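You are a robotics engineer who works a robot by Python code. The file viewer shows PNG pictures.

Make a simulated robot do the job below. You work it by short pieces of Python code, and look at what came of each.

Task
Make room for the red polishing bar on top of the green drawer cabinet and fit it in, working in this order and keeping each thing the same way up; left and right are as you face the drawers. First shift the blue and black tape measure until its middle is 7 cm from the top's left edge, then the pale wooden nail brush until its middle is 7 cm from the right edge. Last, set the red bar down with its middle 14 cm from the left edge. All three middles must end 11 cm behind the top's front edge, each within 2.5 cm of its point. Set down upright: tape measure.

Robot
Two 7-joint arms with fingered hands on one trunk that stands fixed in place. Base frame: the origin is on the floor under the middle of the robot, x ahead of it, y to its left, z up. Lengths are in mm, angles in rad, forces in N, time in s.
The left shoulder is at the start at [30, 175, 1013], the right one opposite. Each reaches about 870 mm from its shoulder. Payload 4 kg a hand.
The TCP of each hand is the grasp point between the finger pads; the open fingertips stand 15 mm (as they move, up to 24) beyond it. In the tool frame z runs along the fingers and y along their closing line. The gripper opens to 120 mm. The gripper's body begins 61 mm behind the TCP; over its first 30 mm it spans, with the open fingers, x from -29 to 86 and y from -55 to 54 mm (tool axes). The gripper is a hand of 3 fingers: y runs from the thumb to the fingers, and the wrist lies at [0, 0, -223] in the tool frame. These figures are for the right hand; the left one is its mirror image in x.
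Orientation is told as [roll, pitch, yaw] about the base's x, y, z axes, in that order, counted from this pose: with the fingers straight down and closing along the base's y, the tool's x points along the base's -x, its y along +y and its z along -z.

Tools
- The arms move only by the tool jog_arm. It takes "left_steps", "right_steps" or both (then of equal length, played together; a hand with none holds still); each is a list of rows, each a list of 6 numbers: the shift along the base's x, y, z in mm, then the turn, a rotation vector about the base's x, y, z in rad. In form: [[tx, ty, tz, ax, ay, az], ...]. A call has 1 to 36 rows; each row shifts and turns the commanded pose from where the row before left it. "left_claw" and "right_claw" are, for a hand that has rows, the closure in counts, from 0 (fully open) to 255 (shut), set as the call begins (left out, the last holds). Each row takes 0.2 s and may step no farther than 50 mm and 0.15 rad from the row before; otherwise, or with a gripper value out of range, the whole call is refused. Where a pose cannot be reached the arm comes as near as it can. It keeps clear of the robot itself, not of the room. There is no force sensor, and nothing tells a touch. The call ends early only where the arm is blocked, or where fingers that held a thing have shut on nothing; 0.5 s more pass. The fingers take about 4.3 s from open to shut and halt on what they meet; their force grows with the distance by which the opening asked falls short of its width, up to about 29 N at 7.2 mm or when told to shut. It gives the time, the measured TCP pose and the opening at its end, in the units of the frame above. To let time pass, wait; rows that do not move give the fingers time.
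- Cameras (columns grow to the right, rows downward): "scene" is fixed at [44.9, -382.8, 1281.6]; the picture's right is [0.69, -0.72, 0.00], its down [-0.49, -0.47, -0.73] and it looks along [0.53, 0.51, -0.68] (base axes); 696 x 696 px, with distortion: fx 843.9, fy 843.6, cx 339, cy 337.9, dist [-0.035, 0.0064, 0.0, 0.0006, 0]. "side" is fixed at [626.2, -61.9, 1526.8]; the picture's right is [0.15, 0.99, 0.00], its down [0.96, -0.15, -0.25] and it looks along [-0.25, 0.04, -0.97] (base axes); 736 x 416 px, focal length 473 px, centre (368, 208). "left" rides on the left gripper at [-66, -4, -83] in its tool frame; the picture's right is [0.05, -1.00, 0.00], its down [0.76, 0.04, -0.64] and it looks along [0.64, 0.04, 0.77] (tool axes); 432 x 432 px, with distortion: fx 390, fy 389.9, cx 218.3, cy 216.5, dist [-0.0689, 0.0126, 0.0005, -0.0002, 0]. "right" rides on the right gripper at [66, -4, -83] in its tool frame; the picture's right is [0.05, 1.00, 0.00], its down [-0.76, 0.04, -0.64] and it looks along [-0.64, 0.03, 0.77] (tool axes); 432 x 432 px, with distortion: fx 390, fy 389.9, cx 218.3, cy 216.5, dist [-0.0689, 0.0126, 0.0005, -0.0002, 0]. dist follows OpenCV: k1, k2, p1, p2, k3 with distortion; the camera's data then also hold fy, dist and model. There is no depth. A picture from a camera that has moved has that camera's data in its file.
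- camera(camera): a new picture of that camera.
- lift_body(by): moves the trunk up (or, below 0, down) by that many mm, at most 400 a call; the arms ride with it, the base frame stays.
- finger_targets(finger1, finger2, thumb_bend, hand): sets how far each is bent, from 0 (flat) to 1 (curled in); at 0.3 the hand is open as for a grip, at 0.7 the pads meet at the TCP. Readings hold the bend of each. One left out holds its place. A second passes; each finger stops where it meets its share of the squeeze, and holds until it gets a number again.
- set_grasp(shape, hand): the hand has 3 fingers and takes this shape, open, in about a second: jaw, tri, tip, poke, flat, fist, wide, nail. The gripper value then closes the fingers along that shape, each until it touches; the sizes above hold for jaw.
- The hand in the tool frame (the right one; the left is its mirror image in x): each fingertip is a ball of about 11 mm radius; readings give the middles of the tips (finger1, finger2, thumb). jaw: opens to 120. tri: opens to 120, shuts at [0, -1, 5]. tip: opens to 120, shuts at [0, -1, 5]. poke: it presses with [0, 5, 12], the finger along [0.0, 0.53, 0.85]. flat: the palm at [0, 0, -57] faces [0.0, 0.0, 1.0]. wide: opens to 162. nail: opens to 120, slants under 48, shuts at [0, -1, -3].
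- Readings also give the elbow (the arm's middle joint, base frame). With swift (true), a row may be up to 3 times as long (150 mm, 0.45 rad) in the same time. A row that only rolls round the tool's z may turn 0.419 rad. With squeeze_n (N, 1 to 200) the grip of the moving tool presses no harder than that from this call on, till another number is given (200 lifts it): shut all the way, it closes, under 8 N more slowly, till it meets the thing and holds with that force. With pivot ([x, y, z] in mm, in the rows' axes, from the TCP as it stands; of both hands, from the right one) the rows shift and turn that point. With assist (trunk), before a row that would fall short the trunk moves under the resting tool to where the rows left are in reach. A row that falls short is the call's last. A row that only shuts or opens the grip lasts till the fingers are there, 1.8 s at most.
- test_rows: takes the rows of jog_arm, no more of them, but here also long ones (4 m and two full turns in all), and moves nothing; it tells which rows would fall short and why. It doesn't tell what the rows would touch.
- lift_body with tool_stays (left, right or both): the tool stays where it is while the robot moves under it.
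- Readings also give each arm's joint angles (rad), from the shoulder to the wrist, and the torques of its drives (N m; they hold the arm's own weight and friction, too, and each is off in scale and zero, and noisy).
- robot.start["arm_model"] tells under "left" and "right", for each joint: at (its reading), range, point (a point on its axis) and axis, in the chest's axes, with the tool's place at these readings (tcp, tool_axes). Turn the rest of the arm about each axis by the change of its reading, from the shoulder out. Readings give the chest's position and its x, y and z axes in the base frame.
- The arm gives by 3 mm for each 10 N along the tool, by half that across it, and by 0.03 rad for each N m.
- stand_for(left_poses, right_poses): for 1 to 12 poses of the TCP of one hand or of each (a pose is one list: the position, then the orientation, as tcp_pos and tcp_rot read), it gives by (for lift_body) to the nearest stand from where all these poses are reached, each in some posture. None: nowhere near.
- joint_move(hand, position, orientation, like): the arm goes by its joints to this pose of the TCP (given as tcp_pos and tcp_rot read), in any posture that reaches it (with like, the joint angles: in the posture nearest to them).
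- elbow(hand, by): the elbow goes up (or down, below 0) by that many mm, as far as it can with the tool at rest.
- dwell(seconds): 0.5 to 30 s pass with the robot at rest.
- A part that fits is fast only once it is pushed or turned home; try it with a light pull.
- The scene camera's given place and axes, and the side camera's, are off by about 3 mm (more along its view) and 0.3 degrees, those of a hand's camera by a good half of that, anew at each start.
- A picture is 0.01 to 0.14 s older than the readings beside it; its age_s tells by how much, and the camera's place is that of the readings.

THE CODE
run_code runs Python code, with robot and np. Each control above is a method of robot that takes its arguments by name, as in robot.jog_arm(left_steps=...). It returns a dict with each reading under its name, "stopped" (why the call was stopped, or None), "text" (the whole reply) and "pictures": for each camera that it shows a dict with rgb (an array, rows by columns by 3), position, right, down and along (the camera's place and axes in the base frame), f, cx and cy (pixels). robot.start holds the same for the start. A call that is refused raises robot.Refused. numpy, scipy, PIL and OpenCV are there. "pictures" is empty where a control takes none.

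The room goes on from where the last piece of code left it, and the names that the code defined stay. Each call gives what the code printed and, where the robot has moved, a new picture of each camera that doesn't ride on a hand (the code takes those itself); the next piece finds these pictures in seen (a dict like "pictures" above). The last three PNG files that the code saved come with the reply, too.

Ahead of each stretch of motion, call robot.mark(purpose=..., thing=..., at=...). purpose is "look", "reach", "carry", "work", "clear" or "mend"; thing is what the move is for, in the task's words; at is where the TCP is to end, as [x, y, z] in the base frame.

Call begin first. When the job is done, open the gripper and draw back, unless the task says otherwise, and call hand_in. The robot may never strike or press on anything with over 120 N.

Request:
begin()

```text
The code runs in /workdir/runs/start0.
time: 0.0
left_tcp_pos: [512.8, 202.9, 927.6]
left_tcp_rot: [0.002, -0.001, -0.001]
left_width: 119.8
left_shape: jaw
left_bend: [0.3, 0.3, 0.3]
left_fingertips: [[-15.5, 71.0, 5.1], [15.0, 70.3, 4.7], [-0.3, -72.2, 2.9]]
left_joint angles: [-0.106, 0.543, -0.087, 1.578, -0.351, 1.061, 1.778]
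left_joint torques: [-5.22, -12.98, 3.16, -6.59, -0.37, 0.0, -0.17]
left_elbow: [231.4, 250.0, 1265.8]
right_tcp_pos: [342.1, -161.2, 885.6]
right_tcp_rot: [0.001, -0.001, 0.001]
right_width: 120.0
right_shape: jaw
right_bend: [0.3, 0.3, 0.3]
right_fingertips: [[15.3, 70.3, 5.7], [-15.3, 69.6, 5.2], [0.5, -72.4, 4.0]]
right_joint angles: [-0.309, 0.23, -0.178, 2.302, -0.475, 0.719, -1.058]
right_joint torques: [-3.24, -7.04, 1.53, -4.86, -0.05, 0.07, -0.03]
right_elbow: [138.8, -259.6, 1318.5]
trunk travel left (down, up): [-75.0, 465.0]
chest position: [-0.7, -0.8, 1013.3]
chest axes: [[1.0, -0.0004, -0.0004], [0.0004, 1.0, 0.0], [0.0004, 0.0, 1.0]]
at 0 s; pictures: scene, side
```

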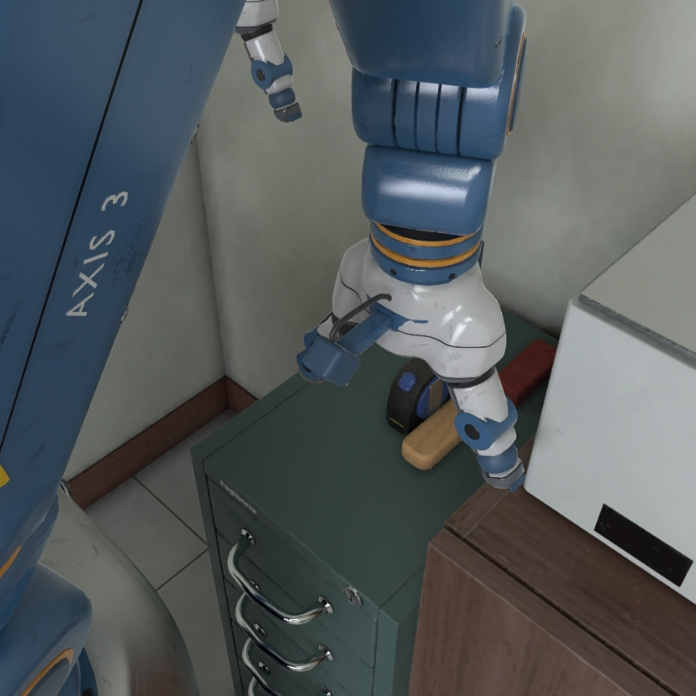

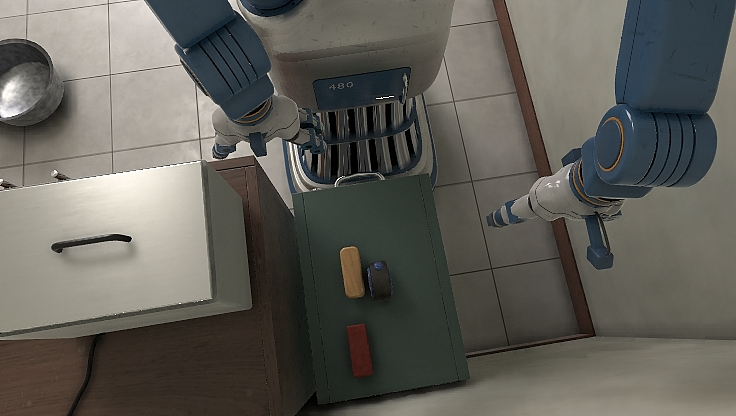

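```python
from PIL import Image
import cv2
print(robot.start.keys())
for k,v in robot.start.items():
    if k not in('pictures',): print(k, v)
P={}
for c in ['scene','side','left','right']:
    r=robot.camera(camera=c)
    P[c]=r['pictures'][c]
    print(c,{k:v for k,v in P[c].items() if k!='rgb'})
Image.fromarray(P['left']['rgb']).resize((864,864),Image.LANCZOS).save('l.png')
Image.fromarray(P['right']['rgb']).resize((864,864),Image.LANCZOS).save('r.png')
Image.fromarray(P['side']['rgb']).crop((250,150,510,416)).resize((1040,1064),Image.LANCZOS).save('s.png')
```

```text
dict_keys(['stopped', 'text', 'time', 'left_tcp_pos', 'left_tcp_rot', 'left_width', 'left_shape', 'left_bend', 'left_fingertips', 'left_joint angles', 'left_joint torques', 'left_elbow', 'right_tcp_pos', 'right_tcp_rot', 'right_width', 'right_shape', 'right_bend', 'right_fingertips', 'right_joint angles', 'right_joint torques', 'right_elbow', 'trunk travel left (down, up)', 'chest position', 'chest axes', 'pictures', 'arm_model'])
stopped None
text time: 0.0
left_tcp_pos: [512.8, 202.9, 927.6]
left_tcp_rot: [0.002, -0.001, -0.001]
left_width: 119.8
left_shape: jaw
left_bend: [0.3, 0.3, 0.3]
left_fingertips: [[-15.5, 71.0, 5.1], [15.0, 70.3, 4.7], [-0.3, -72.2, 2.9]]
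left_joint angles: [-0.106, 0.543, -0.087, 1.578, -0.351, 1.061, 1.778]
left_joint torques: [-5.22, -12.98, 3.16, -6.59, -0.37, 0.0, -0.17]
left_elbow: [231.4, 250.0, 1265.8]
right_tcp_pos: [342.1, -161.2, 885.6]
right_tcp_rot: [0.001, -0.001, 0.001]
right_width: 120.0
right_shape: jaw
right_bend: [0.3, 0.3, 0.3]
right_fingertips: [[15.3, 70.3, 5.7], [-15.3, 69.6, 5.2], [0.5, -72.4, 4.0]]
right_joint angles: [-0.309, 0.23, -0.178, 2.302, -0.475, 0.719, -1.058]
right_joint torques: [-3.24, -7.04, 1.53, -4.86, -0.05, 0.07, -0.03]
right_elbow: [138.8, -259.6, 1318.5]
trunk travel left (down, up): [-75.0, 465.0]
chest position: [-0.7, -0.8, 1013.3]
chest axes: [[1.0, -0.0004, -0.0004], [0.0004, 1.0, 0.0], [0.0004, 0.0, 1.0]]
time 0.0
left_tcp_pos [512.8, 202.9, 927.6]
left_tcp_rot [0.002, -0.001, -0.001]
left_width 119.8
left_shape jaw
left_bend [0.3, 0.3, 0.3]
left_fingertips [[-15.5, 71.0, 5.1], [15.0, 70.3, 4.7], [-0.3, -72.2, 2.9]]
left_joint angles [-0.106, 0.543, -0.087, 1.578, -0.351, 1.061, 1.778]
left_joint torques [-5.22, -12.98, 3.16, -6.59, -0.37, 0.0, -0.17]
left_elbow [231.4, 250.0, 1265.8]
right_tcp_pos [342.1, -161.2, 885.6]
right_tcp_rot [0.001, -0.001, 0.001]
right_width 120.0
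right_shape jaw
right_bend [0.3, 0.3, 0.3]
right_fingertips [[15.3, 70.3, 5.7], [-15.3, 69.6, 5.2], [0.5, -72.4, 4.0]]
right_joint angles [-0.309, 0.23, -0.178, 2.302, -0.475, 0.719, -1.058]
right_joint torques [-3.24, -7.04, 1.53, -4.86, -0.05, 0.07, -0.03]
right_elbow [138.8, -259.6, 1318.5]
trunk travel left (down, up) [-75.0, 465.0]
chest position [-0.7, -0.8, 1013.3]
chest axes [[1.0, -0.0004, -0.0004], [0.0004, 1.0, 0.0], [0.0004, 0.0, 1.0]]
arm_model {'left': {'at': [-0.10594, 0.5421, -0.08779, 1.57743, -0.35064, 1.06186, 1.77884], 'range': [[-2.25147, 2.25147], [-1.46608, 2.05949], [-2.56563, 2.56563], [0.03491, 2.56563], [-2.86234, 2.86234], [-2.00713, 2.00713], [-3.00197, 3.00197]], 'point': [[29.7, 120.1, -150.1], [29.6, 175.0, 0.2], [80.8, 199.2, 82.4], [231.2, 249.2, 257.0], [333.9, 240.2, 238.6], [512.4, 202.4, 136.9], [512.4, 202.4, 66.9]], 'axis': [[-0.0003, 0.3429, 0.9394], [0.1058, 0.9341, -0.3409], [-0.5128, -0.2425, -0.8236], [0.0307, 0.9535, -0.2999], [-0.8546, 0.1807, 0.4869], [0.2069, 0.9784, 0.0001], [-0.0005, 0.0, 1.0]], 'slides': [False, False, False, False, False, False, False], 'tcp': [512.5, 202.4, -85.7], 'tool_axes': [[-1.0, 0.0004, -0.0005], [0.0004, 1.0, 0.0], [0.0005, 0.0, -1.0]]}, 'right': {'at': [-0.30875, 0.23038, -0.17715, 2.30244, -0.4756, 0.71873, -1.05784], 'range': [[-2.25147, 2.25147], [-1.46608, 2.05949], [-2.56563, 2.56563], [0.03491, 2.56563], [-2.86234, 2.86234], [-2.00713, 2.00713], [-3.00197, 3.00197]], 'point': [[29.7, -120.1, -150.1], [29.6, -175.0, 0.2], [51.3, -201.8, 93.9], [136.7, -257.5, 306.4], [222.2, -228.3, 253.6], [342.2, -160.8, 96.4], [342.2, -160.8, 26.4]], 'axis': [[0.0003, 0.3429, -0.9394], [-0.3041, 0.8949, 0.3266], [0.2173, -0.2686, 0.9384], [-0.1358, 0.9437, 0.3016], [0.5741, 0.323, -0.7524], [-0.4904,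 0.8715, 0.0], [0.0004, 0.0002, -1.0]], 'slides': [False, False, False, False, False, False, False], 'tcp': [342.2, -160.7, -126.2], 'tool_axes': [[-1.0, 0.0005, -0.0004], [0.0005, 1.0, 0.0002], [0.0004, 0.0002, -1.0]]}}
scene {'position': array([  44.9, -382.8, 1281.6]), 'right': array([ 0.693, -0.721,  0.   ]), 'down': array([-0.4898, -0.4708, -0.7337]), 'along': array([ 0.529 ,  0.5085, -0.6794]), 'f': 843.9, 'cx': 339.0, 'cy': 337.9, 'fy': 843.6, 'dist': array([-0.035 ,  0.0064,  0.    ,  0.0006,  0.    ]), 'model': 'radial', 'age_s': 0.045}
side {'position': array([ 626.2,  -61.9, 1526.8]), 'right': array([0.154 , 0.9881, 0.    ]), 'down': array([ 0.9568, -0.1491, -0.2498]), 'along': array([-0.2468,  0.0385, -0.9683]), 'f': 472.6, 'cx': 368.0, 'cy': 208.0, 'age_s': 0.049}
left {'position': array([ 580.4,  199.9, 1008.4]), 'right': array([-5.440e-02, -9.985e-01, -4.000e-04]), 'down': array([-0.7639,  0.0413,  0.6439]), 'along': array([-0.6429,  0.0353, -0.765 ]), 'f': 390.0, 'cx': 218.3, 'cy': 216.5, 'fy': 389.9, 'dist': array([-0.0689,  0.0126,  0.0005, -0.0002,  0.    ]), 'model': 'radial', 'age_s': 0.03}
right {'position': array([ 276.9, -164.8,  969.3]), 'right': array([-0.0532,  0.9986, -0.0012]), 'down': array([0.7636, 0.0413, 0.6443]), 'along': array([ 0.6435,  0.0333, -0.7648]), 'f': 390.0, 'cx': 218.3, 'cy': 216.5, 'fy': 389.9, 'dist': array([-0.0689,  0.0126,  0.0005, -0.0002,  0.    ]), 'model': 'radial', 'age_s': 0.051}
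at 0 s; pictures: l.png, r.png, s.png
```

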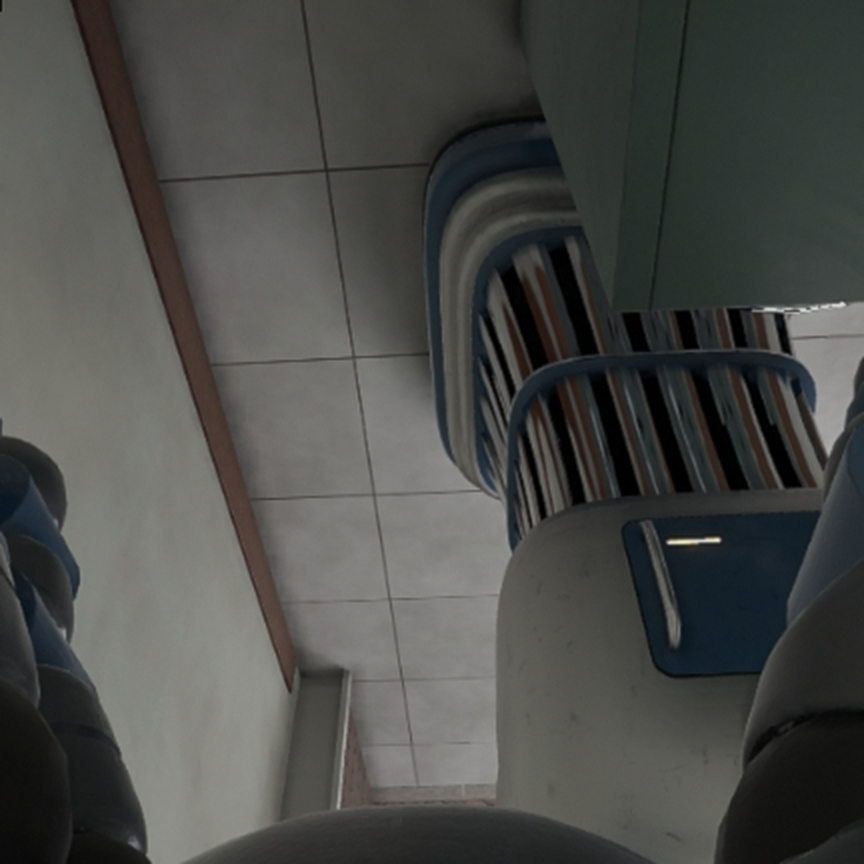

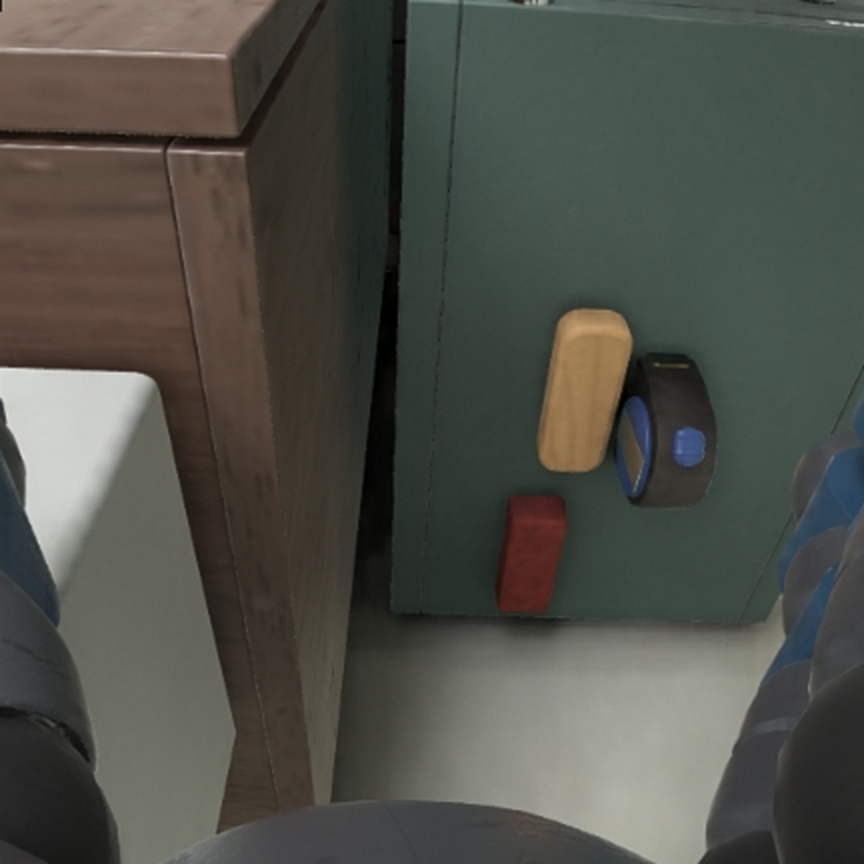

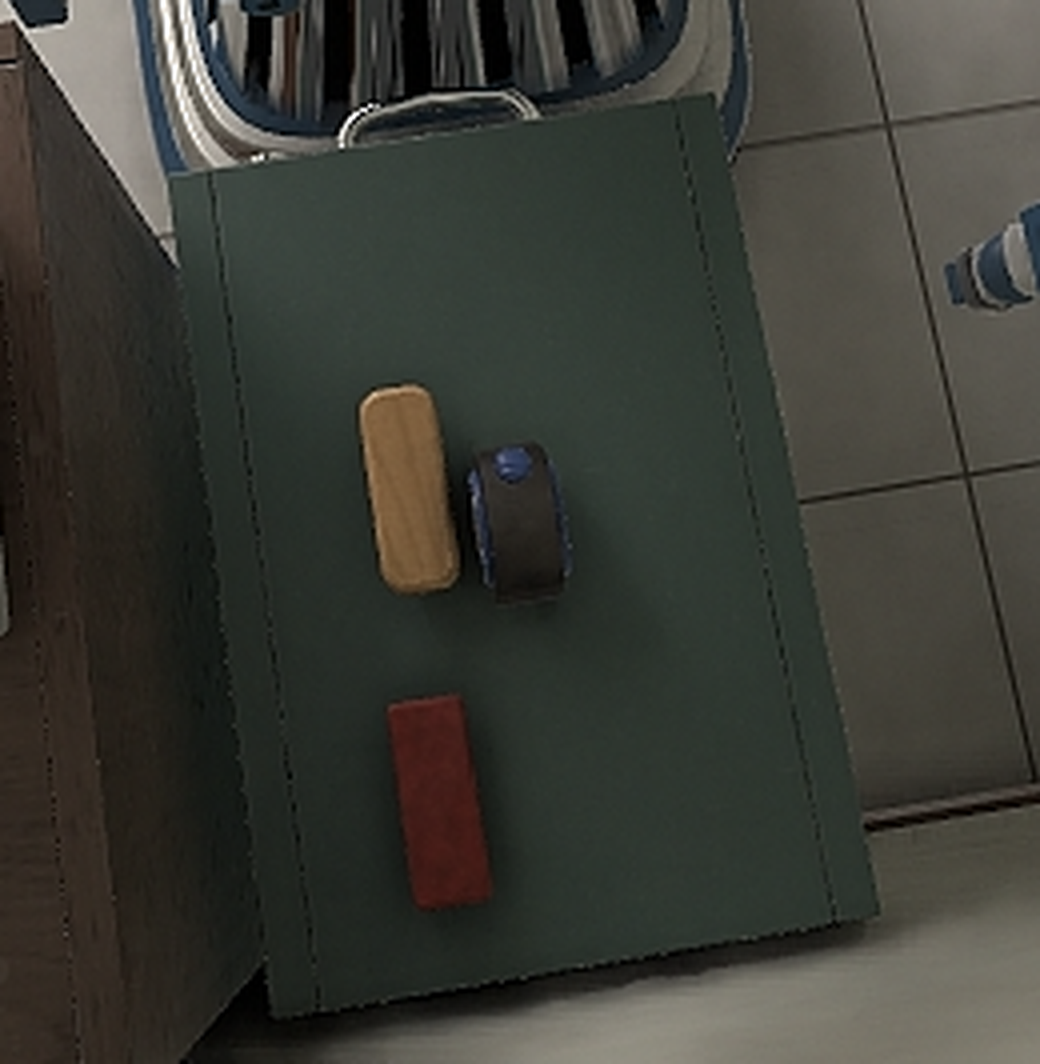

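```python
from PIL import ImageDraw
def ray(p,u,v):
    fx=p['f']; fy=p.get('fy',fx)
    if 'dist' in p:
        K=np.array([[fx,0,p['cx']],[0,fy,p['cy']],[0,0,1.]])
        x,y=cv2.undistortPoints(np.array([[[u,v]]],float),K,np.array(p['dist'],float))[0,0]
    else:
        x=(u-p['cx'])/fx; y=(v-p['cy'])/fy
    d=np.array(p['right'])*x+np.array(p['down'])*y+np.array(p['along'])
    return np.array(p['position'],float), d/np.linalg.norm(d)
def proj(p,X):
    X=np.atleast_2d(np.array(X,float))-p['position']
    c=np.stack([X@p['right'],X@p['down'],X@p['along']],1)
    fx=p['f']; fy=p.get('fy',fx)
    K=np.array([[fx,0,p['cx']],[0,fy,p['cy']],[0,0,1.]])
    uv,_=cv2.projectPoints(c,np.zeros(3),np.zeros(3),K,np.array(p.get('dist',np.zeros(5)),float))
    return uv[:,0,:]
def onz(p,u,v,z):
    o,d=ray(p,u,v); return o+d*(z-o[2])/d[2]
def tri(*obs):
    A=np.zeros((3,3));b=np.zeros(3);R=[]
    for p,u,v in obs:
        o,d=ray(p,u,v);M=np.eye(3)-np.outer(d,d);A+=M;b+=M@o;R.append((o,M))
    X=np.linalg.solve(A,b)
    return X.round(1),[round(float(np.linalg.norm(M@(X-o))),1) for o,M in R]
def crop(p,box,s,name,gain=1.0,pts=None,lines=None,grid=10):
    a=np.clip((p['rgb'].astype(float)/255)**(1/gain)*255,0,255).astype(np.uint8)
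    im=Image.fromarray(a).crop(box).resize((int((box[2]-box[0])*s),int((box[3]-box[1])*s)),Image.BICUBIC)
    d=ImageDraw.Draw(im)
    T=lambda u,v:((u+0.5-box[0])*s,(v+0.5-box[1])*s)
    if grid:
        for u in range((box[0]//grid+1)*grid,box[2],grid):
            x,_=T(u,0); d.line([x,0,x,6],fill='yellow'); d.text((x-8,7),str(u),fill='yellow')
        for v in range((box[1]//grid+1)*grid,box[3],grid):
            _,y=T(0,v); d.line([0,y,6,y],fill='yellow'); d.text((8,y-5),str(v),fill='yellow')
    if pts is not None:
        for u,v in proj(p,pts):
            x,y=T(u,v); d.ellipse([x-3,y-3,x+3,y+3],outline='red')
    if lines is not None:
        for L in lines:
            q=[T(u,v) for u,v in proj(p,L)]
            d.line(q,fill='cyan',width=1)
    im.save(name)
P0=dict(P)
crop(P['scene'],(180,290,580,640),3,'a.png',1.4,grid=20)
crop(P['right'],(180,0,432,330),3.5,'b.png',1.3,grid=20)
crop(P['scene'],(370,320,570,490),6,'c.png',1.6)
```

```text
at 0 s; pictures: a.png, b.png, c.png
```

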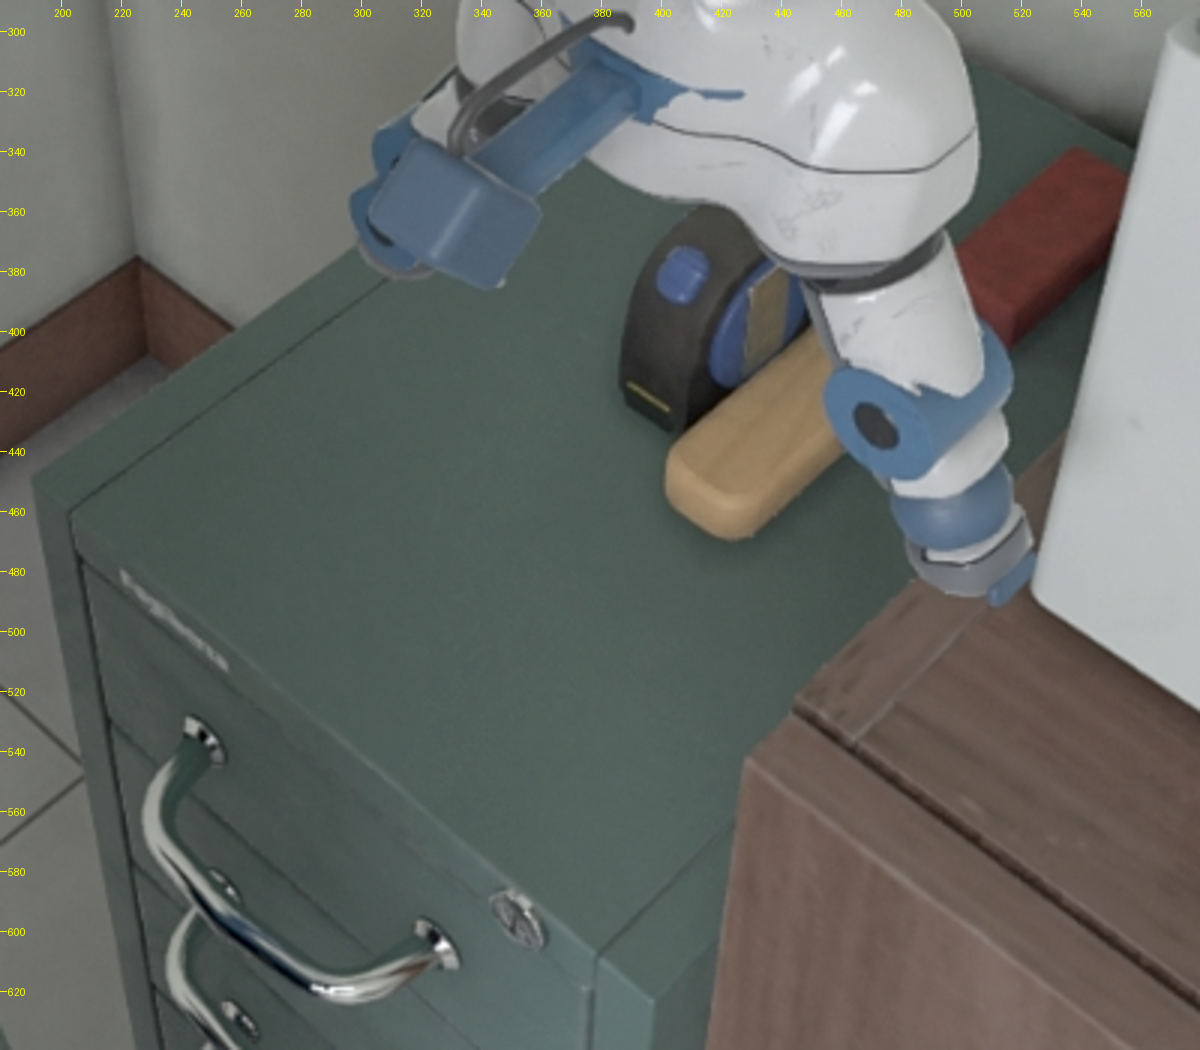

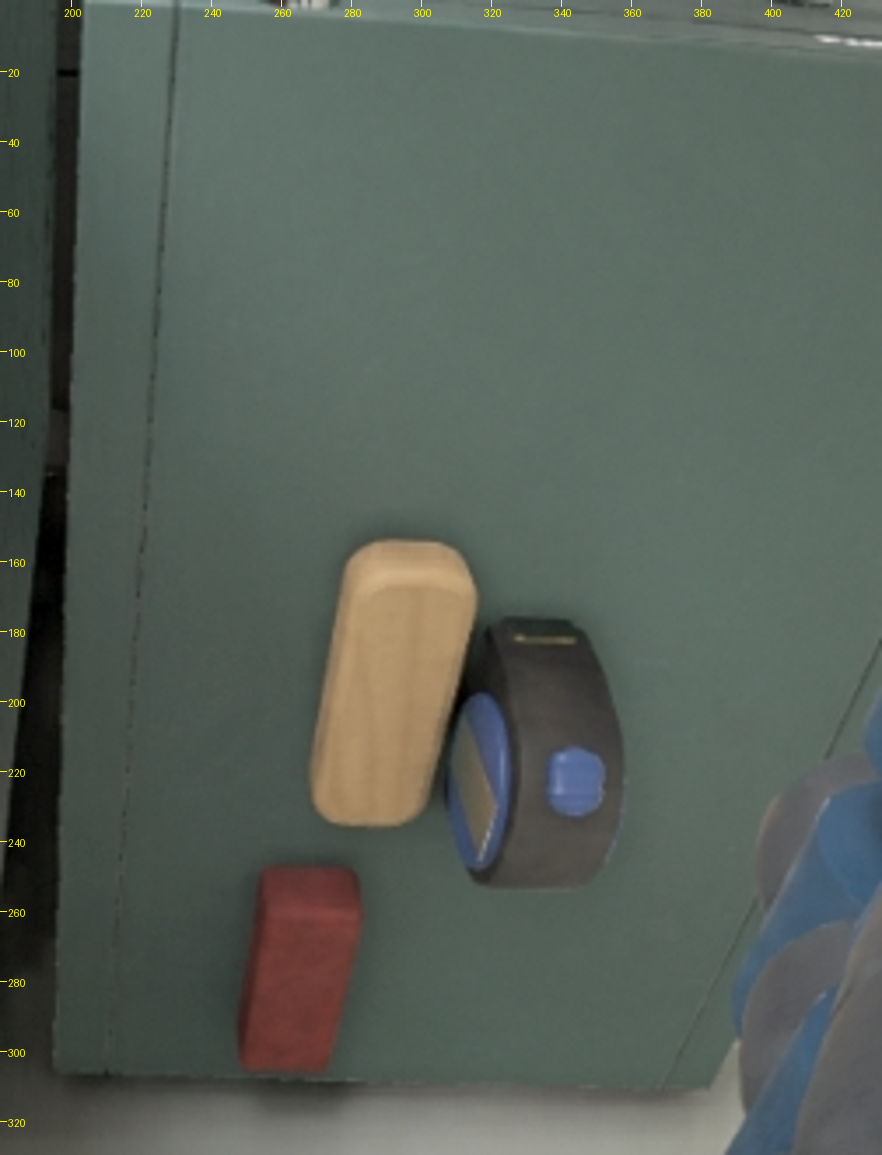

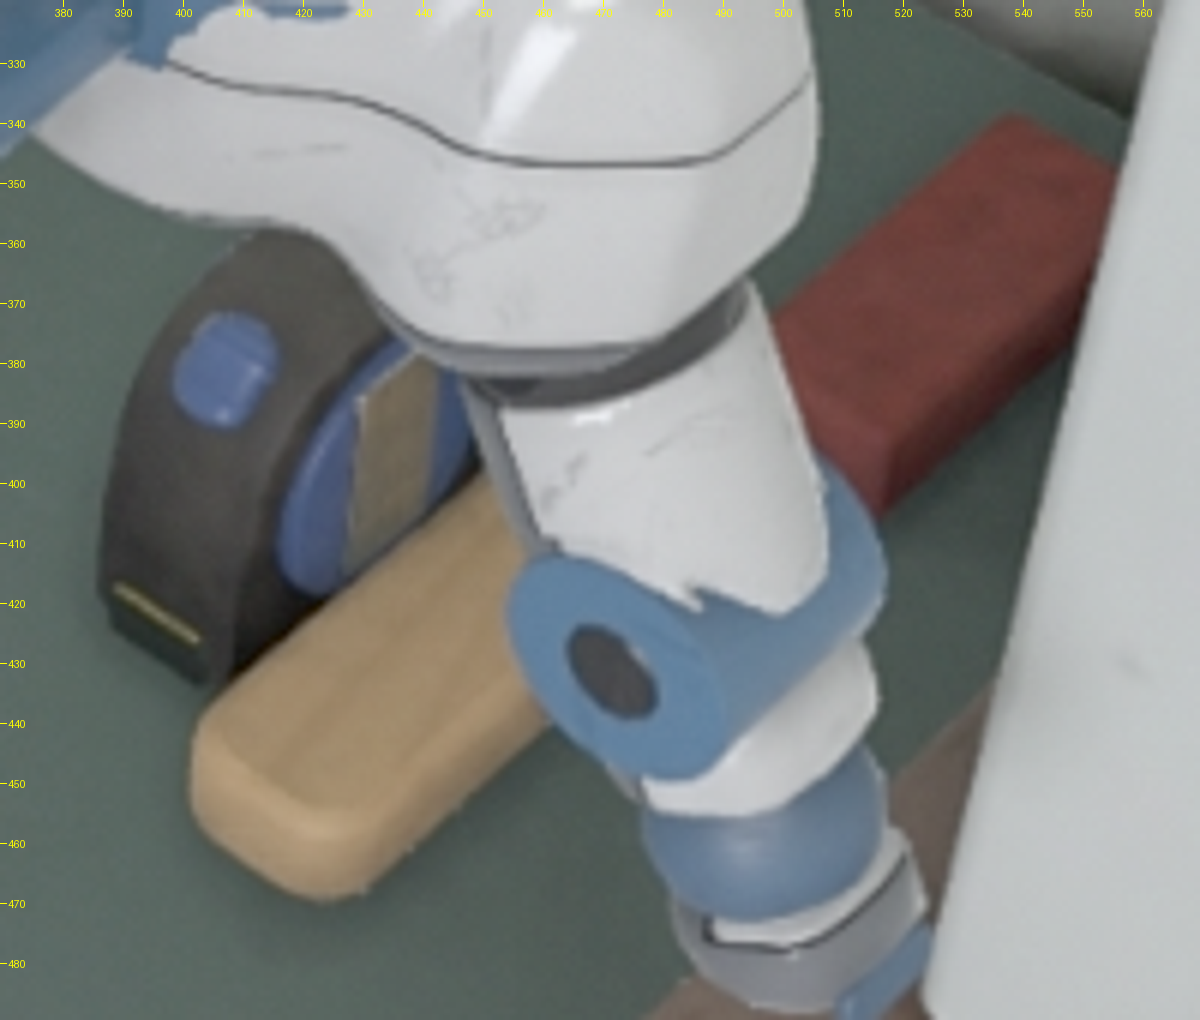

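```python
sc,sd,L,R=P0['scene'],P0['side'],P0['left'],P0['right']
S=lambda x,y:(sd,250+x/4-0.5,150+y/4-0.5)
A=lambda x,y:(sc,180+x/3-0.5,290+y/3-0.5)
B=lambda x,y:(R,180+x/3.5-0.5,y/3.5-0.5)
C=lambda x,y:(sc,370+x/6-0.5,320+y/6-0.5)
LL=lambda x,y:(L,x/2-0.5,y/2-0.5)
print('FL',tri(S(714,93),A(33,481),LL(613,311)))
print('FLin',tri(S(677,99),A(72,513),LL(651,310)))
print('FR',tri(S(169,177),A(654,1000),B(84,0)))
print('FRin',tri(S(210,171),A(599,955),B(178,5)))
print('BR',tri(S(273,1019),B(53,1074)))
print('BL',tri(S(880,914),B(709,1089)))
print('BLin',tri(S(835,921),B(662,1088)))
print('button',tri(S(513,461),B(578,783),C(222,360)))
print('red far left top',tri(S(492,900),B(328,1071),C(1015,113)))
print('red near right top',tri(S(388,705),B(259,915),C(888,440)))
print('tape slot',tri(B(545,640),C(156,614)))
print('tape base left',tri(B(573,620),C(112,628)))
print('tape base right',tri(B(503,618),C(200,685)))
crop(sd,(325,235,410,310),13,'a.png',1.7,grid=5)
crop(sd,(330,310,400,390),12,'b.png',1.7,grid=5)
crop(R,(235,140,375,320),6,'c.png',1.5)
```

```text
FL (array([338.3, 108.7, 613.8]), [2.4, 0.8, 1.7])
FLin (array([338.7,  87.9, 615.1]), [1.4, 0.6, 0.8])
FR (array([ 341.1, -171.7,  617.8]), [0.9, 3.3, 2.5])
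FRin (array([ 341. , -150.5,  617. ]), [1.2, 3.1, 2.0])
BR (array([ 739.5, -172.6,  622.9]), [2.3, 2.3])
BL (array([738.4, 105.2, 622.1]), [1.6, 1.6])
BLin (array([738.2,  84.4, 622.3]), [1.6, 1.6])
button (array([516.8, -26.9, 683.1]), [0.7, 2.8, 3.5])
red far left top (array([702.1, -66. , 642. ]), [1.0, 3.5, 4.1])
red near right top (array([ 612.2, -100.8,  646. ]), [1.8, 5.2, 4.5])
tape slot (array([484.7, -40. , 658.7]), [3.2, 3.2])
tape base left (array([496.2, -21.8, 631. ]), [3.0, 3.0])
tape base right (array([487. , -48.5, 645.6]), [3.0, 3.0])
at 0 s; pictures: a.png, b.png, c.png
```

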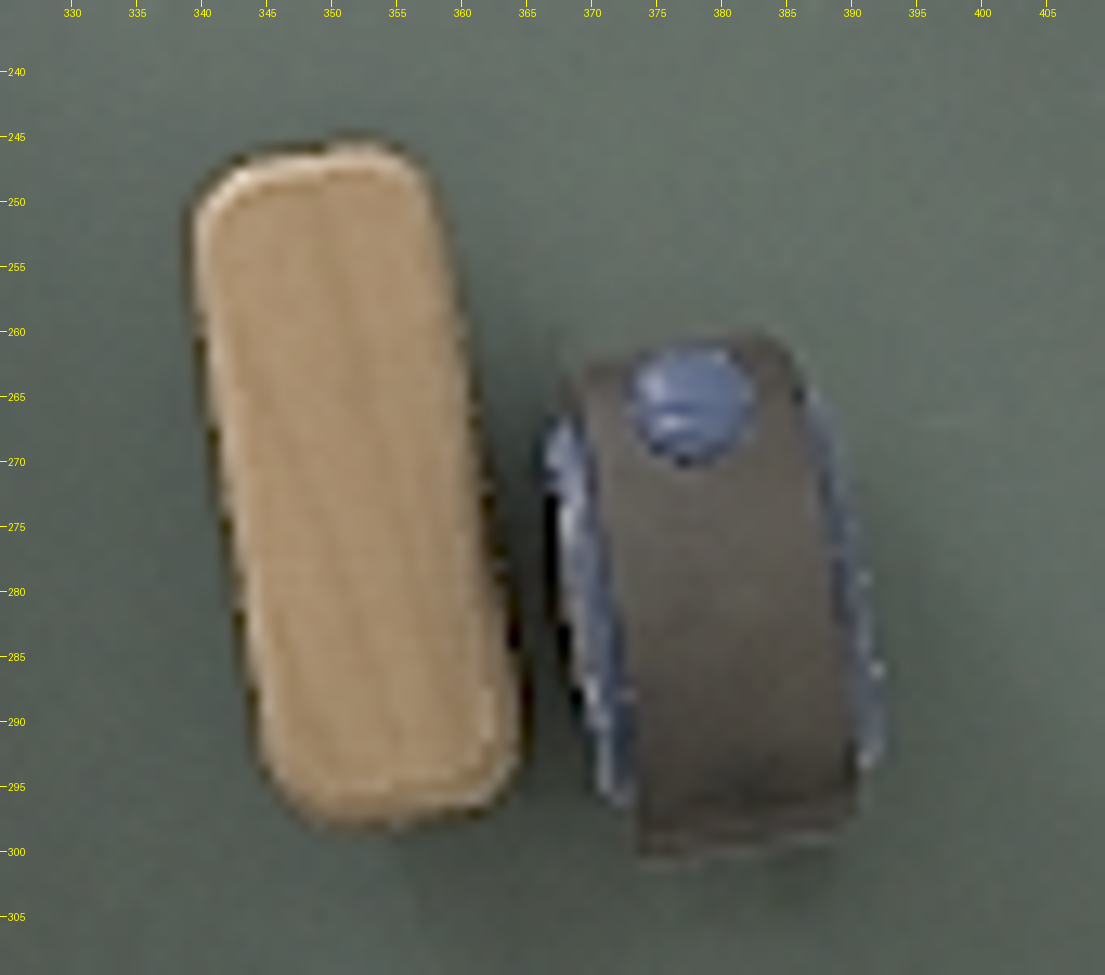

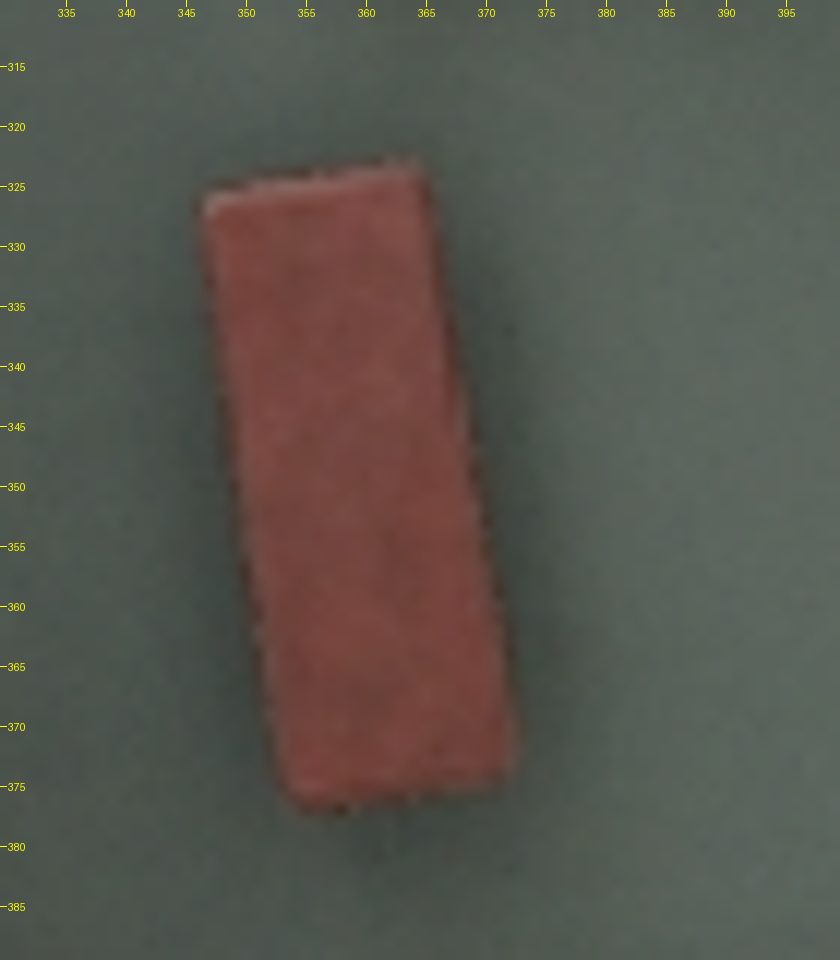

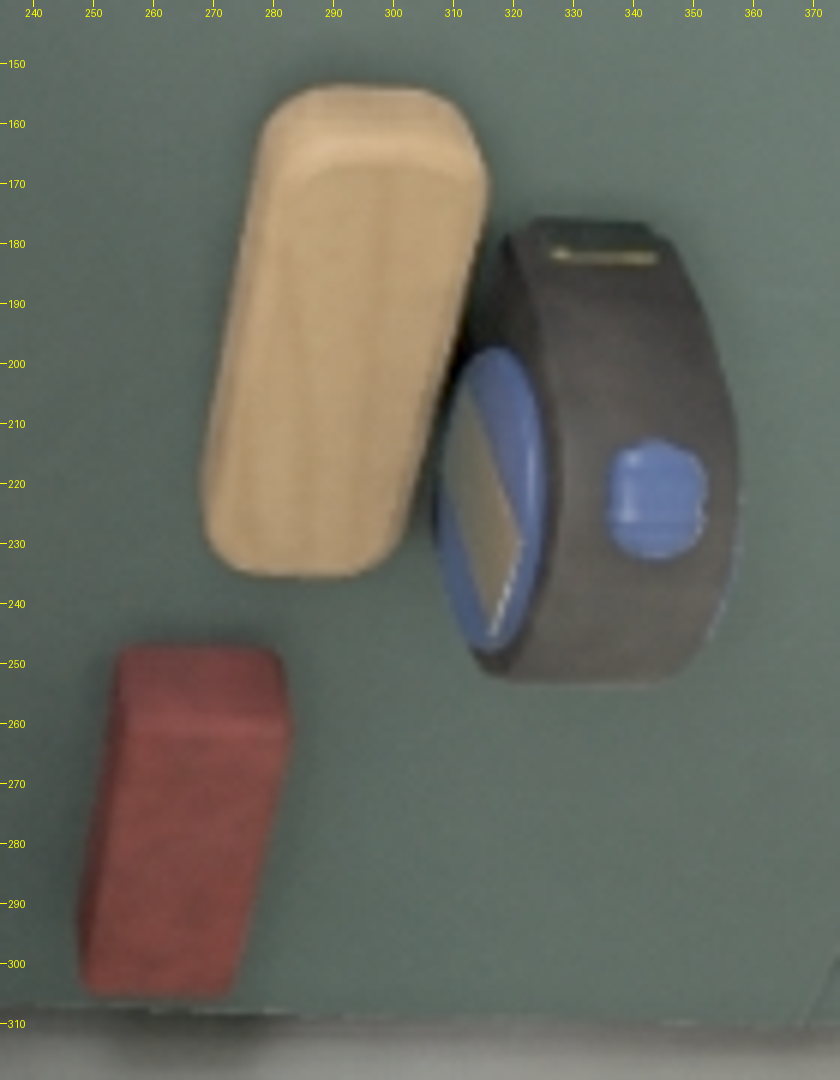

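```python
crop(sd,(170,130,340,416),4,'a.png',1.7,grid=20)
crop(sc,(396,180,696,696),2.2,'b.png',1.3,grid=20)
crop(R,(0,0,220,432),2.6,'c.png',1.3,grid=20)
```

```text
at 0 s; pictures: a.png, b.png, c.png
```

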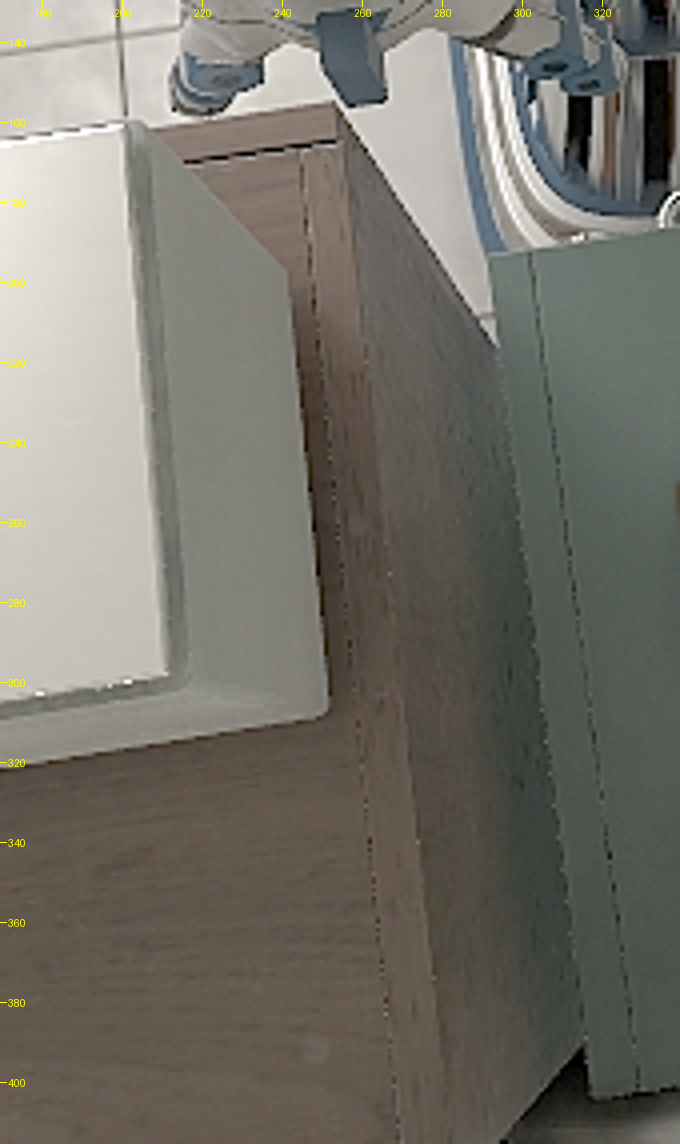

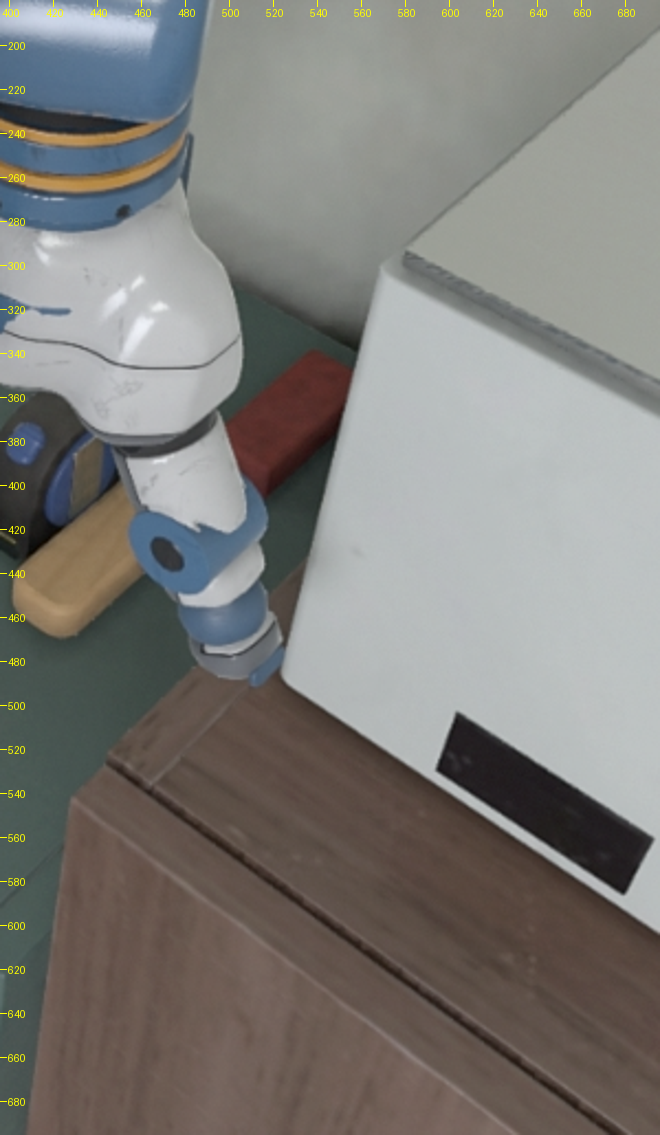

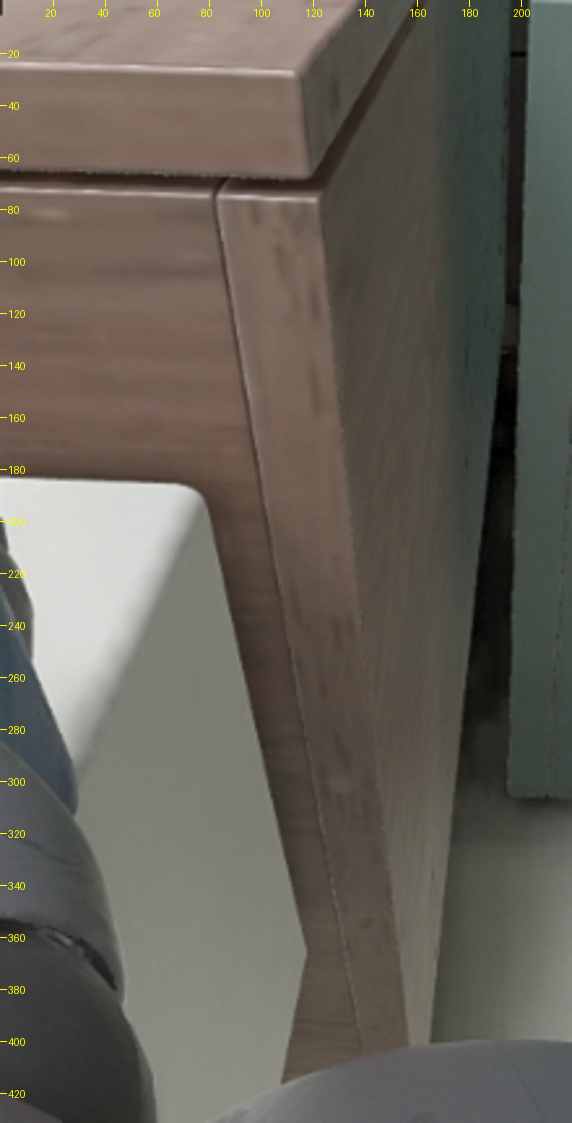

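```python
from scipy.optimize import least_squares
from scipy.spatial.transform import Rotation as Rot
S2=lambda x,y:(sd,170+x/4-0.5,130+y/4-0.5)
A2=lambda x,y:(sc,396+x/2.2-0.5,180+y/2.2-0.5)
B2=lambda x,y:(R,x/2.6-0.5,y/2.6-0.5)
S3=lambda x,y:(sd,325+x/13-0.5,235+y/13-0.5)
S4=lambda x,y:(sd,330+x/12-0.5,310+y/12-0.5)
B3=lambda x,y:(R,235+x/6-0.5,140+y/6-0.5)
obs={
'FL':[S(714,93),A(33,481),LL(613,311)],
'FLin':[S(677,99),A(72,513),LL(651,310)],
'FR':[S(169,177),A(654,1000),B(84,1)],
'FRin':[S(210,171),A(599,955),B(178,6)],
'BR':[S(273,1019),B(53,1074)],
'BRin':[S(320,1012),B(107,1075)],
'BL':[S(880,914),B(709,1089)],
'BLin':[S(835,921),B(662,1088)],
'button':[S3(692,402),B3(657,500),C(224,366)],
'redFLt':[S4(516,778),B3(232,996),C(1015,113)],
'redNRt':[S4(203,200),B3(122,722),C(888,440)],
'slot':[B3(604,256),C(156,614)],
'door':[S2(335,102),A2(72,799),B2(300,71)],
'side':[S2(341,146),A2(108,758),B2(320,197)],
'side2':[S2(302,151),A2(150,787),B2(216,195)],
'boxb':[S2(289,268),A2(282,680),B2(200,488)],
'boxbb':[S2(330,714),B2(306,952)],
'boxt':[S2(126,124),A2(405,253)],
}
for k,o in obs.items(): print(k,tri(*o))
cams=[sc,sd,L,R]
def adj(p,x):
    q=dict(p); M=Rot.from_rotvec(x[3:6]).as_matrix()
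    q['position']=p['position']+x[:3]
    for k in('right','down','along'): q[k]=M@p[k]
    return q
keys=list(obs)
X0=np.array([tri(*obs[k])[0] for k in keys])
sig=[(3,0.0052),(3,0.0052),(2,0.004),(2,0.004)]
def res(x,show=False):
    r=[];cs=[adj(c,x[6*i:6*i+6]) for i,c in enumerate(cams)]
    for i in range(4): r+=list(x[6*i:6*i+3]/sig[i][0])+list(x[6*i+3:6*i+6]/sig[i][1])
    X=x[24:].reshape(-1,3)
    for k,Xk in zip(keys,X):
        e=[]
        for p,u,v in obs[k]:
            i=[j for j,c in enumerate(cams) if c is p][0]
            e+=list((proj(cs[i],Xk)[0]-[u,v])/(0.5 if k not in('button','boxb','redFLt','redNRt') else 1.2))
        r+=e
        if show: print(k,Xk.round(1),np.round(e,1))
    r+=list((X[:8,2]-X[:8,2].mean())/0.3)
    return np.array(r)
s=least_squares(res,np.r_[np.zeros(24),X0.ravel()],x_scale=np.r_[np.tile([1,1,1,.002,.002,.002],4),np.ones(X0.size)],loss='soft_l1')
res(s.x,True); print(s.x[:24].reshape(4,6).round(4))
```

```text
FL (array([338.3, 108.7, 613.8]), [2.4, 0.8, 1.7])
FLin (array([338.7,  87.9, 615.1]), [1.4, 0.6, 0.8])
FR (array([ 341.1, -171.7,  617.8]), [0.8, 3.3, 2.6])
FRin (array([ 341.1, -150.5,  617.1]), [1.1, 3.2, 2.1])
BR (array([ 739.5, -172.6,  622.9]), [2.3, 2.3])
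BRin (array([ 739.9, -150.9,  622.3]), [1.7, 1.7])
BL (array([738.4, 105.2, 622.1]), [1.6, 1.6])
BLin (array([738.2,  84.4, 622.3]), [1.6, 1.6])
button (array([517.6, -26.9, 681.3]), [0.9, 2.9, 3.7])
redFLt (array([701.8, -66. , 642.2]), [1.0, 3.5, 4.0])
redNRt (array([ 612.8, -100.1,  644.5]), [1.1, 4.0, 4.0])
slot (array([484.4, -40.2, 659. ]), [3.1, 3.1])
door (array([ 320.6, -204.8,  795.4]), [1.3, 2.7, 1.5])
side (array([ 340.4, -203.6,  796.1]), [1.6, 3.2, 1.8])
side2 (array([ 340.3, -220.1,  797.4]), [1.3, 3.3, 2.4])
boxb (array([ 393.3, -228.4,  809.5]), [1.4, 2.5, 2.8])
boxbb (array([ 568.5, -228.5,  811.7]), [1.5, 1.5])
boxt (array([ 396.4, -231.5,  982.5]), [1.2, 1.2])
FL [339.8 108.2 619.2] [ 0.  -0.  -0.4 -1.   1.   0.2]
FLin [339.8  87.2 619.3] [-1.9  0.   0.   0.  -0.6 -0.1]
FR [ 341.  -169.6  619.4] [-0.1  0.1  0.5  0.7  1.   0.1]
FRin [ 340.9 -148.4  619.3] [ 0.4 -0.1 -0.1 -0.2 -0.3 -0.1]
BR [ 738.7 -169.6  619.3] [-0.4  0.2  0.4 -0.3]
BRin [ 738.9 -147.8  619.3] [ 0.3 -0.2 -0.3  0.2]
BL [737.7 108.9 619.3] [ 0.2  0.  -0.1 -0.1]
BLin [737.5  88.1 619.3] [ 0.1  0.1 -0.1 -0.2]
button [517.3 -25.2 682.3] [ 0.1 -0.2  0.3  0.3  0.2  0.5]
redFLt [702.2 -64.1 642. ] [ 0.1  0.1 -0.4  0.1 -0.4 -0. ]
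redNRt [612.6 -98.2 644.9] [-0.2 -0.   0.7  0.6  0.1  0.7]
slot [499.  -28.6 638.9] [ 0.  -0.1  0.1 -0.1]
door [ 320.5 -202.6  796.7] [ 0.8 -0.5 -1.   0.7 -0.4  0.7]
side [ 340.6 -201.2  796.6] [ 1.9  0.1  0.3 -0.3 -0.2 -0.3]
side2 [ 340.2 -218.2  798.6] [ 0.  -0.6  1.3 -0.3  0.3 -0.4]
boxb [ 393.8 -227.   809.2] [-0.7  0.7 -0.5 -0.  -0.1  0. ]
boxbb [ 567.2 -226.2  809.2] [-0.2  0.   0.1 -0. ]
boxt [ 397.  -230.7  985.2] [-0.6  0.4 -0.3 -0. ]
[[-1.2140e-01 -4.3300e-02  2.6105e+00 -0.0000e+00 -2.0000e-03 -1.5000e-03]
 [ 5.7600e-02 -2.1200e-01  8.2570e-01  2.2000e-03  1.1000e-03 -2.6000e-03]
 [-2.4630e-01 -1.4701e+00  2.2640e-01 -2.0000e-03  6.0000e-04  1.1000e-03]
 [ 2.7520e-01  1.7054e+00 -2.1179e+00  5.2000e-03  3.4000e-03  3.0000e-03]]
at 0 s; pictures: none, as the robot has not moved
```

```python
camx=s.x[:24].reshape(4,6).copy()
sc2,sd2,L2,R2=[adj(c,camx[i]) for i,c in enumerate(cams)]
ZT=619.3
def Z(o,z):
    p,u,v=o
    q={id(sc):sc2,id(sd):sd2,id(R):R2}[id(p)]
    return onz(q,u,v,z).round(1)
print('red top',[Z(S4(*q),643) for q in[(199,192),(428,160),(520,785),(285,818)]])
print('red bottom near',Z(B3(120,645),ZT),Z(B3(280,648),ZT))
print('brush top',[Z(S3(*q),638) for q in[(300,148),(395,820),(197,250),(258,740),(440,215),(520,715)]])
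print('brush bottom near',Z(B3(370,86),ZT),Z(C(255,868),ZT))
print('tape',[Z(S3(*q),655) for q in[(680,347),(748,850),(548,470),(600,780),(825,400),(885,740)]])
print('tape base',Z(B3(530,216),ZT),Z(B3(650,222),ZT),Z(C(112,628),ZT),Z(C(200,685),ZT))
def boxl(c,l,w,h,yaw,z0=None):
    z0=ZT if z0 is None else z0
    u=np.array([np.cos(yaw),np.sin(yaw),0]);v=np.array([-np.sin(yaw),np.cos(yaw),0])
    b=[np.array([c[0],c[1],z0])+u*a*l/2+v*b_*w/2 for a,b_ in[(-1,-1),(1,-1),(1,1),(-1,1),(-1,-1)]]
    t=[p+[0,0,h] for p in b]
    return [b,t]+[[p,q] for p,q in zip(b,t)]
def cyl(c,r,w,yaw):
    u=np.array([np.cos(yaw),np.sin(yaw),0]);v=np.array([-np.sin(yaw),np.cos(yaw),0])
    return [[np.array(c)+v*sg*w/2+r*(u*np.cos(a)+np.array([0,0,np.sin(a)])) for a in np.linspace(0,2*np.pi,40)] for sg in(-1,1)]
lines=boxl((657,-81.5),93,34,24,0.0)+boxl((520,-77),97,37,21,0.0)+cyl((535,-28,ZT+35),35,32,0)+cyl((535,-28,ZT+35),27,39,0)
crop(sd2,(325,235,410,385),7,'a.png',1.7,lines=lines)
crop(sc2,(370,320,570,490),6,'b.png',1.6,lines=lines)
crop(R2,(235,140,375,320),6,'c.png',1.5,lines=lines)
```

```text
red top [array([611.4, -98.2, 643. ]), array([612.2, -63.3, 643. ]), array([702.9, -63.8, 643. ]), array([702. , -98.7, 643. ])]
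red bottom near [615.  -97.4 619.3] [614.2 -64.  619.3]
brush top [array([466.1, -74.3, 638. ]), array([564.2, -75. , 638. ]), array([478.7, -91.3, 638. ]), array([550. , -92.7, 638. ]), array([479.1, -55.5, 638. ]), array([552.4, -55.1, 638. ])]
brush bottom near [479.5 -69.9 619.3] [481.5 -66.7 619.3]
tape [array([506.1, -24.7, 655. ]), array([577.2, -26.7, 655. ]), array([520.4, -46. , 655. ]), array([564.4, -45.6, 655. ]), array([516.8,  -5.6, 655. ]), array([565.2,  -5.2, 655. ])]
tape base [504.4 -36.1 619.3] [504.4 -14.  619.3] [504.9 -14.4 619.3] [505.6 -34.  619.3]
at 0 s; pictures: a.png, b.png, c.png
```

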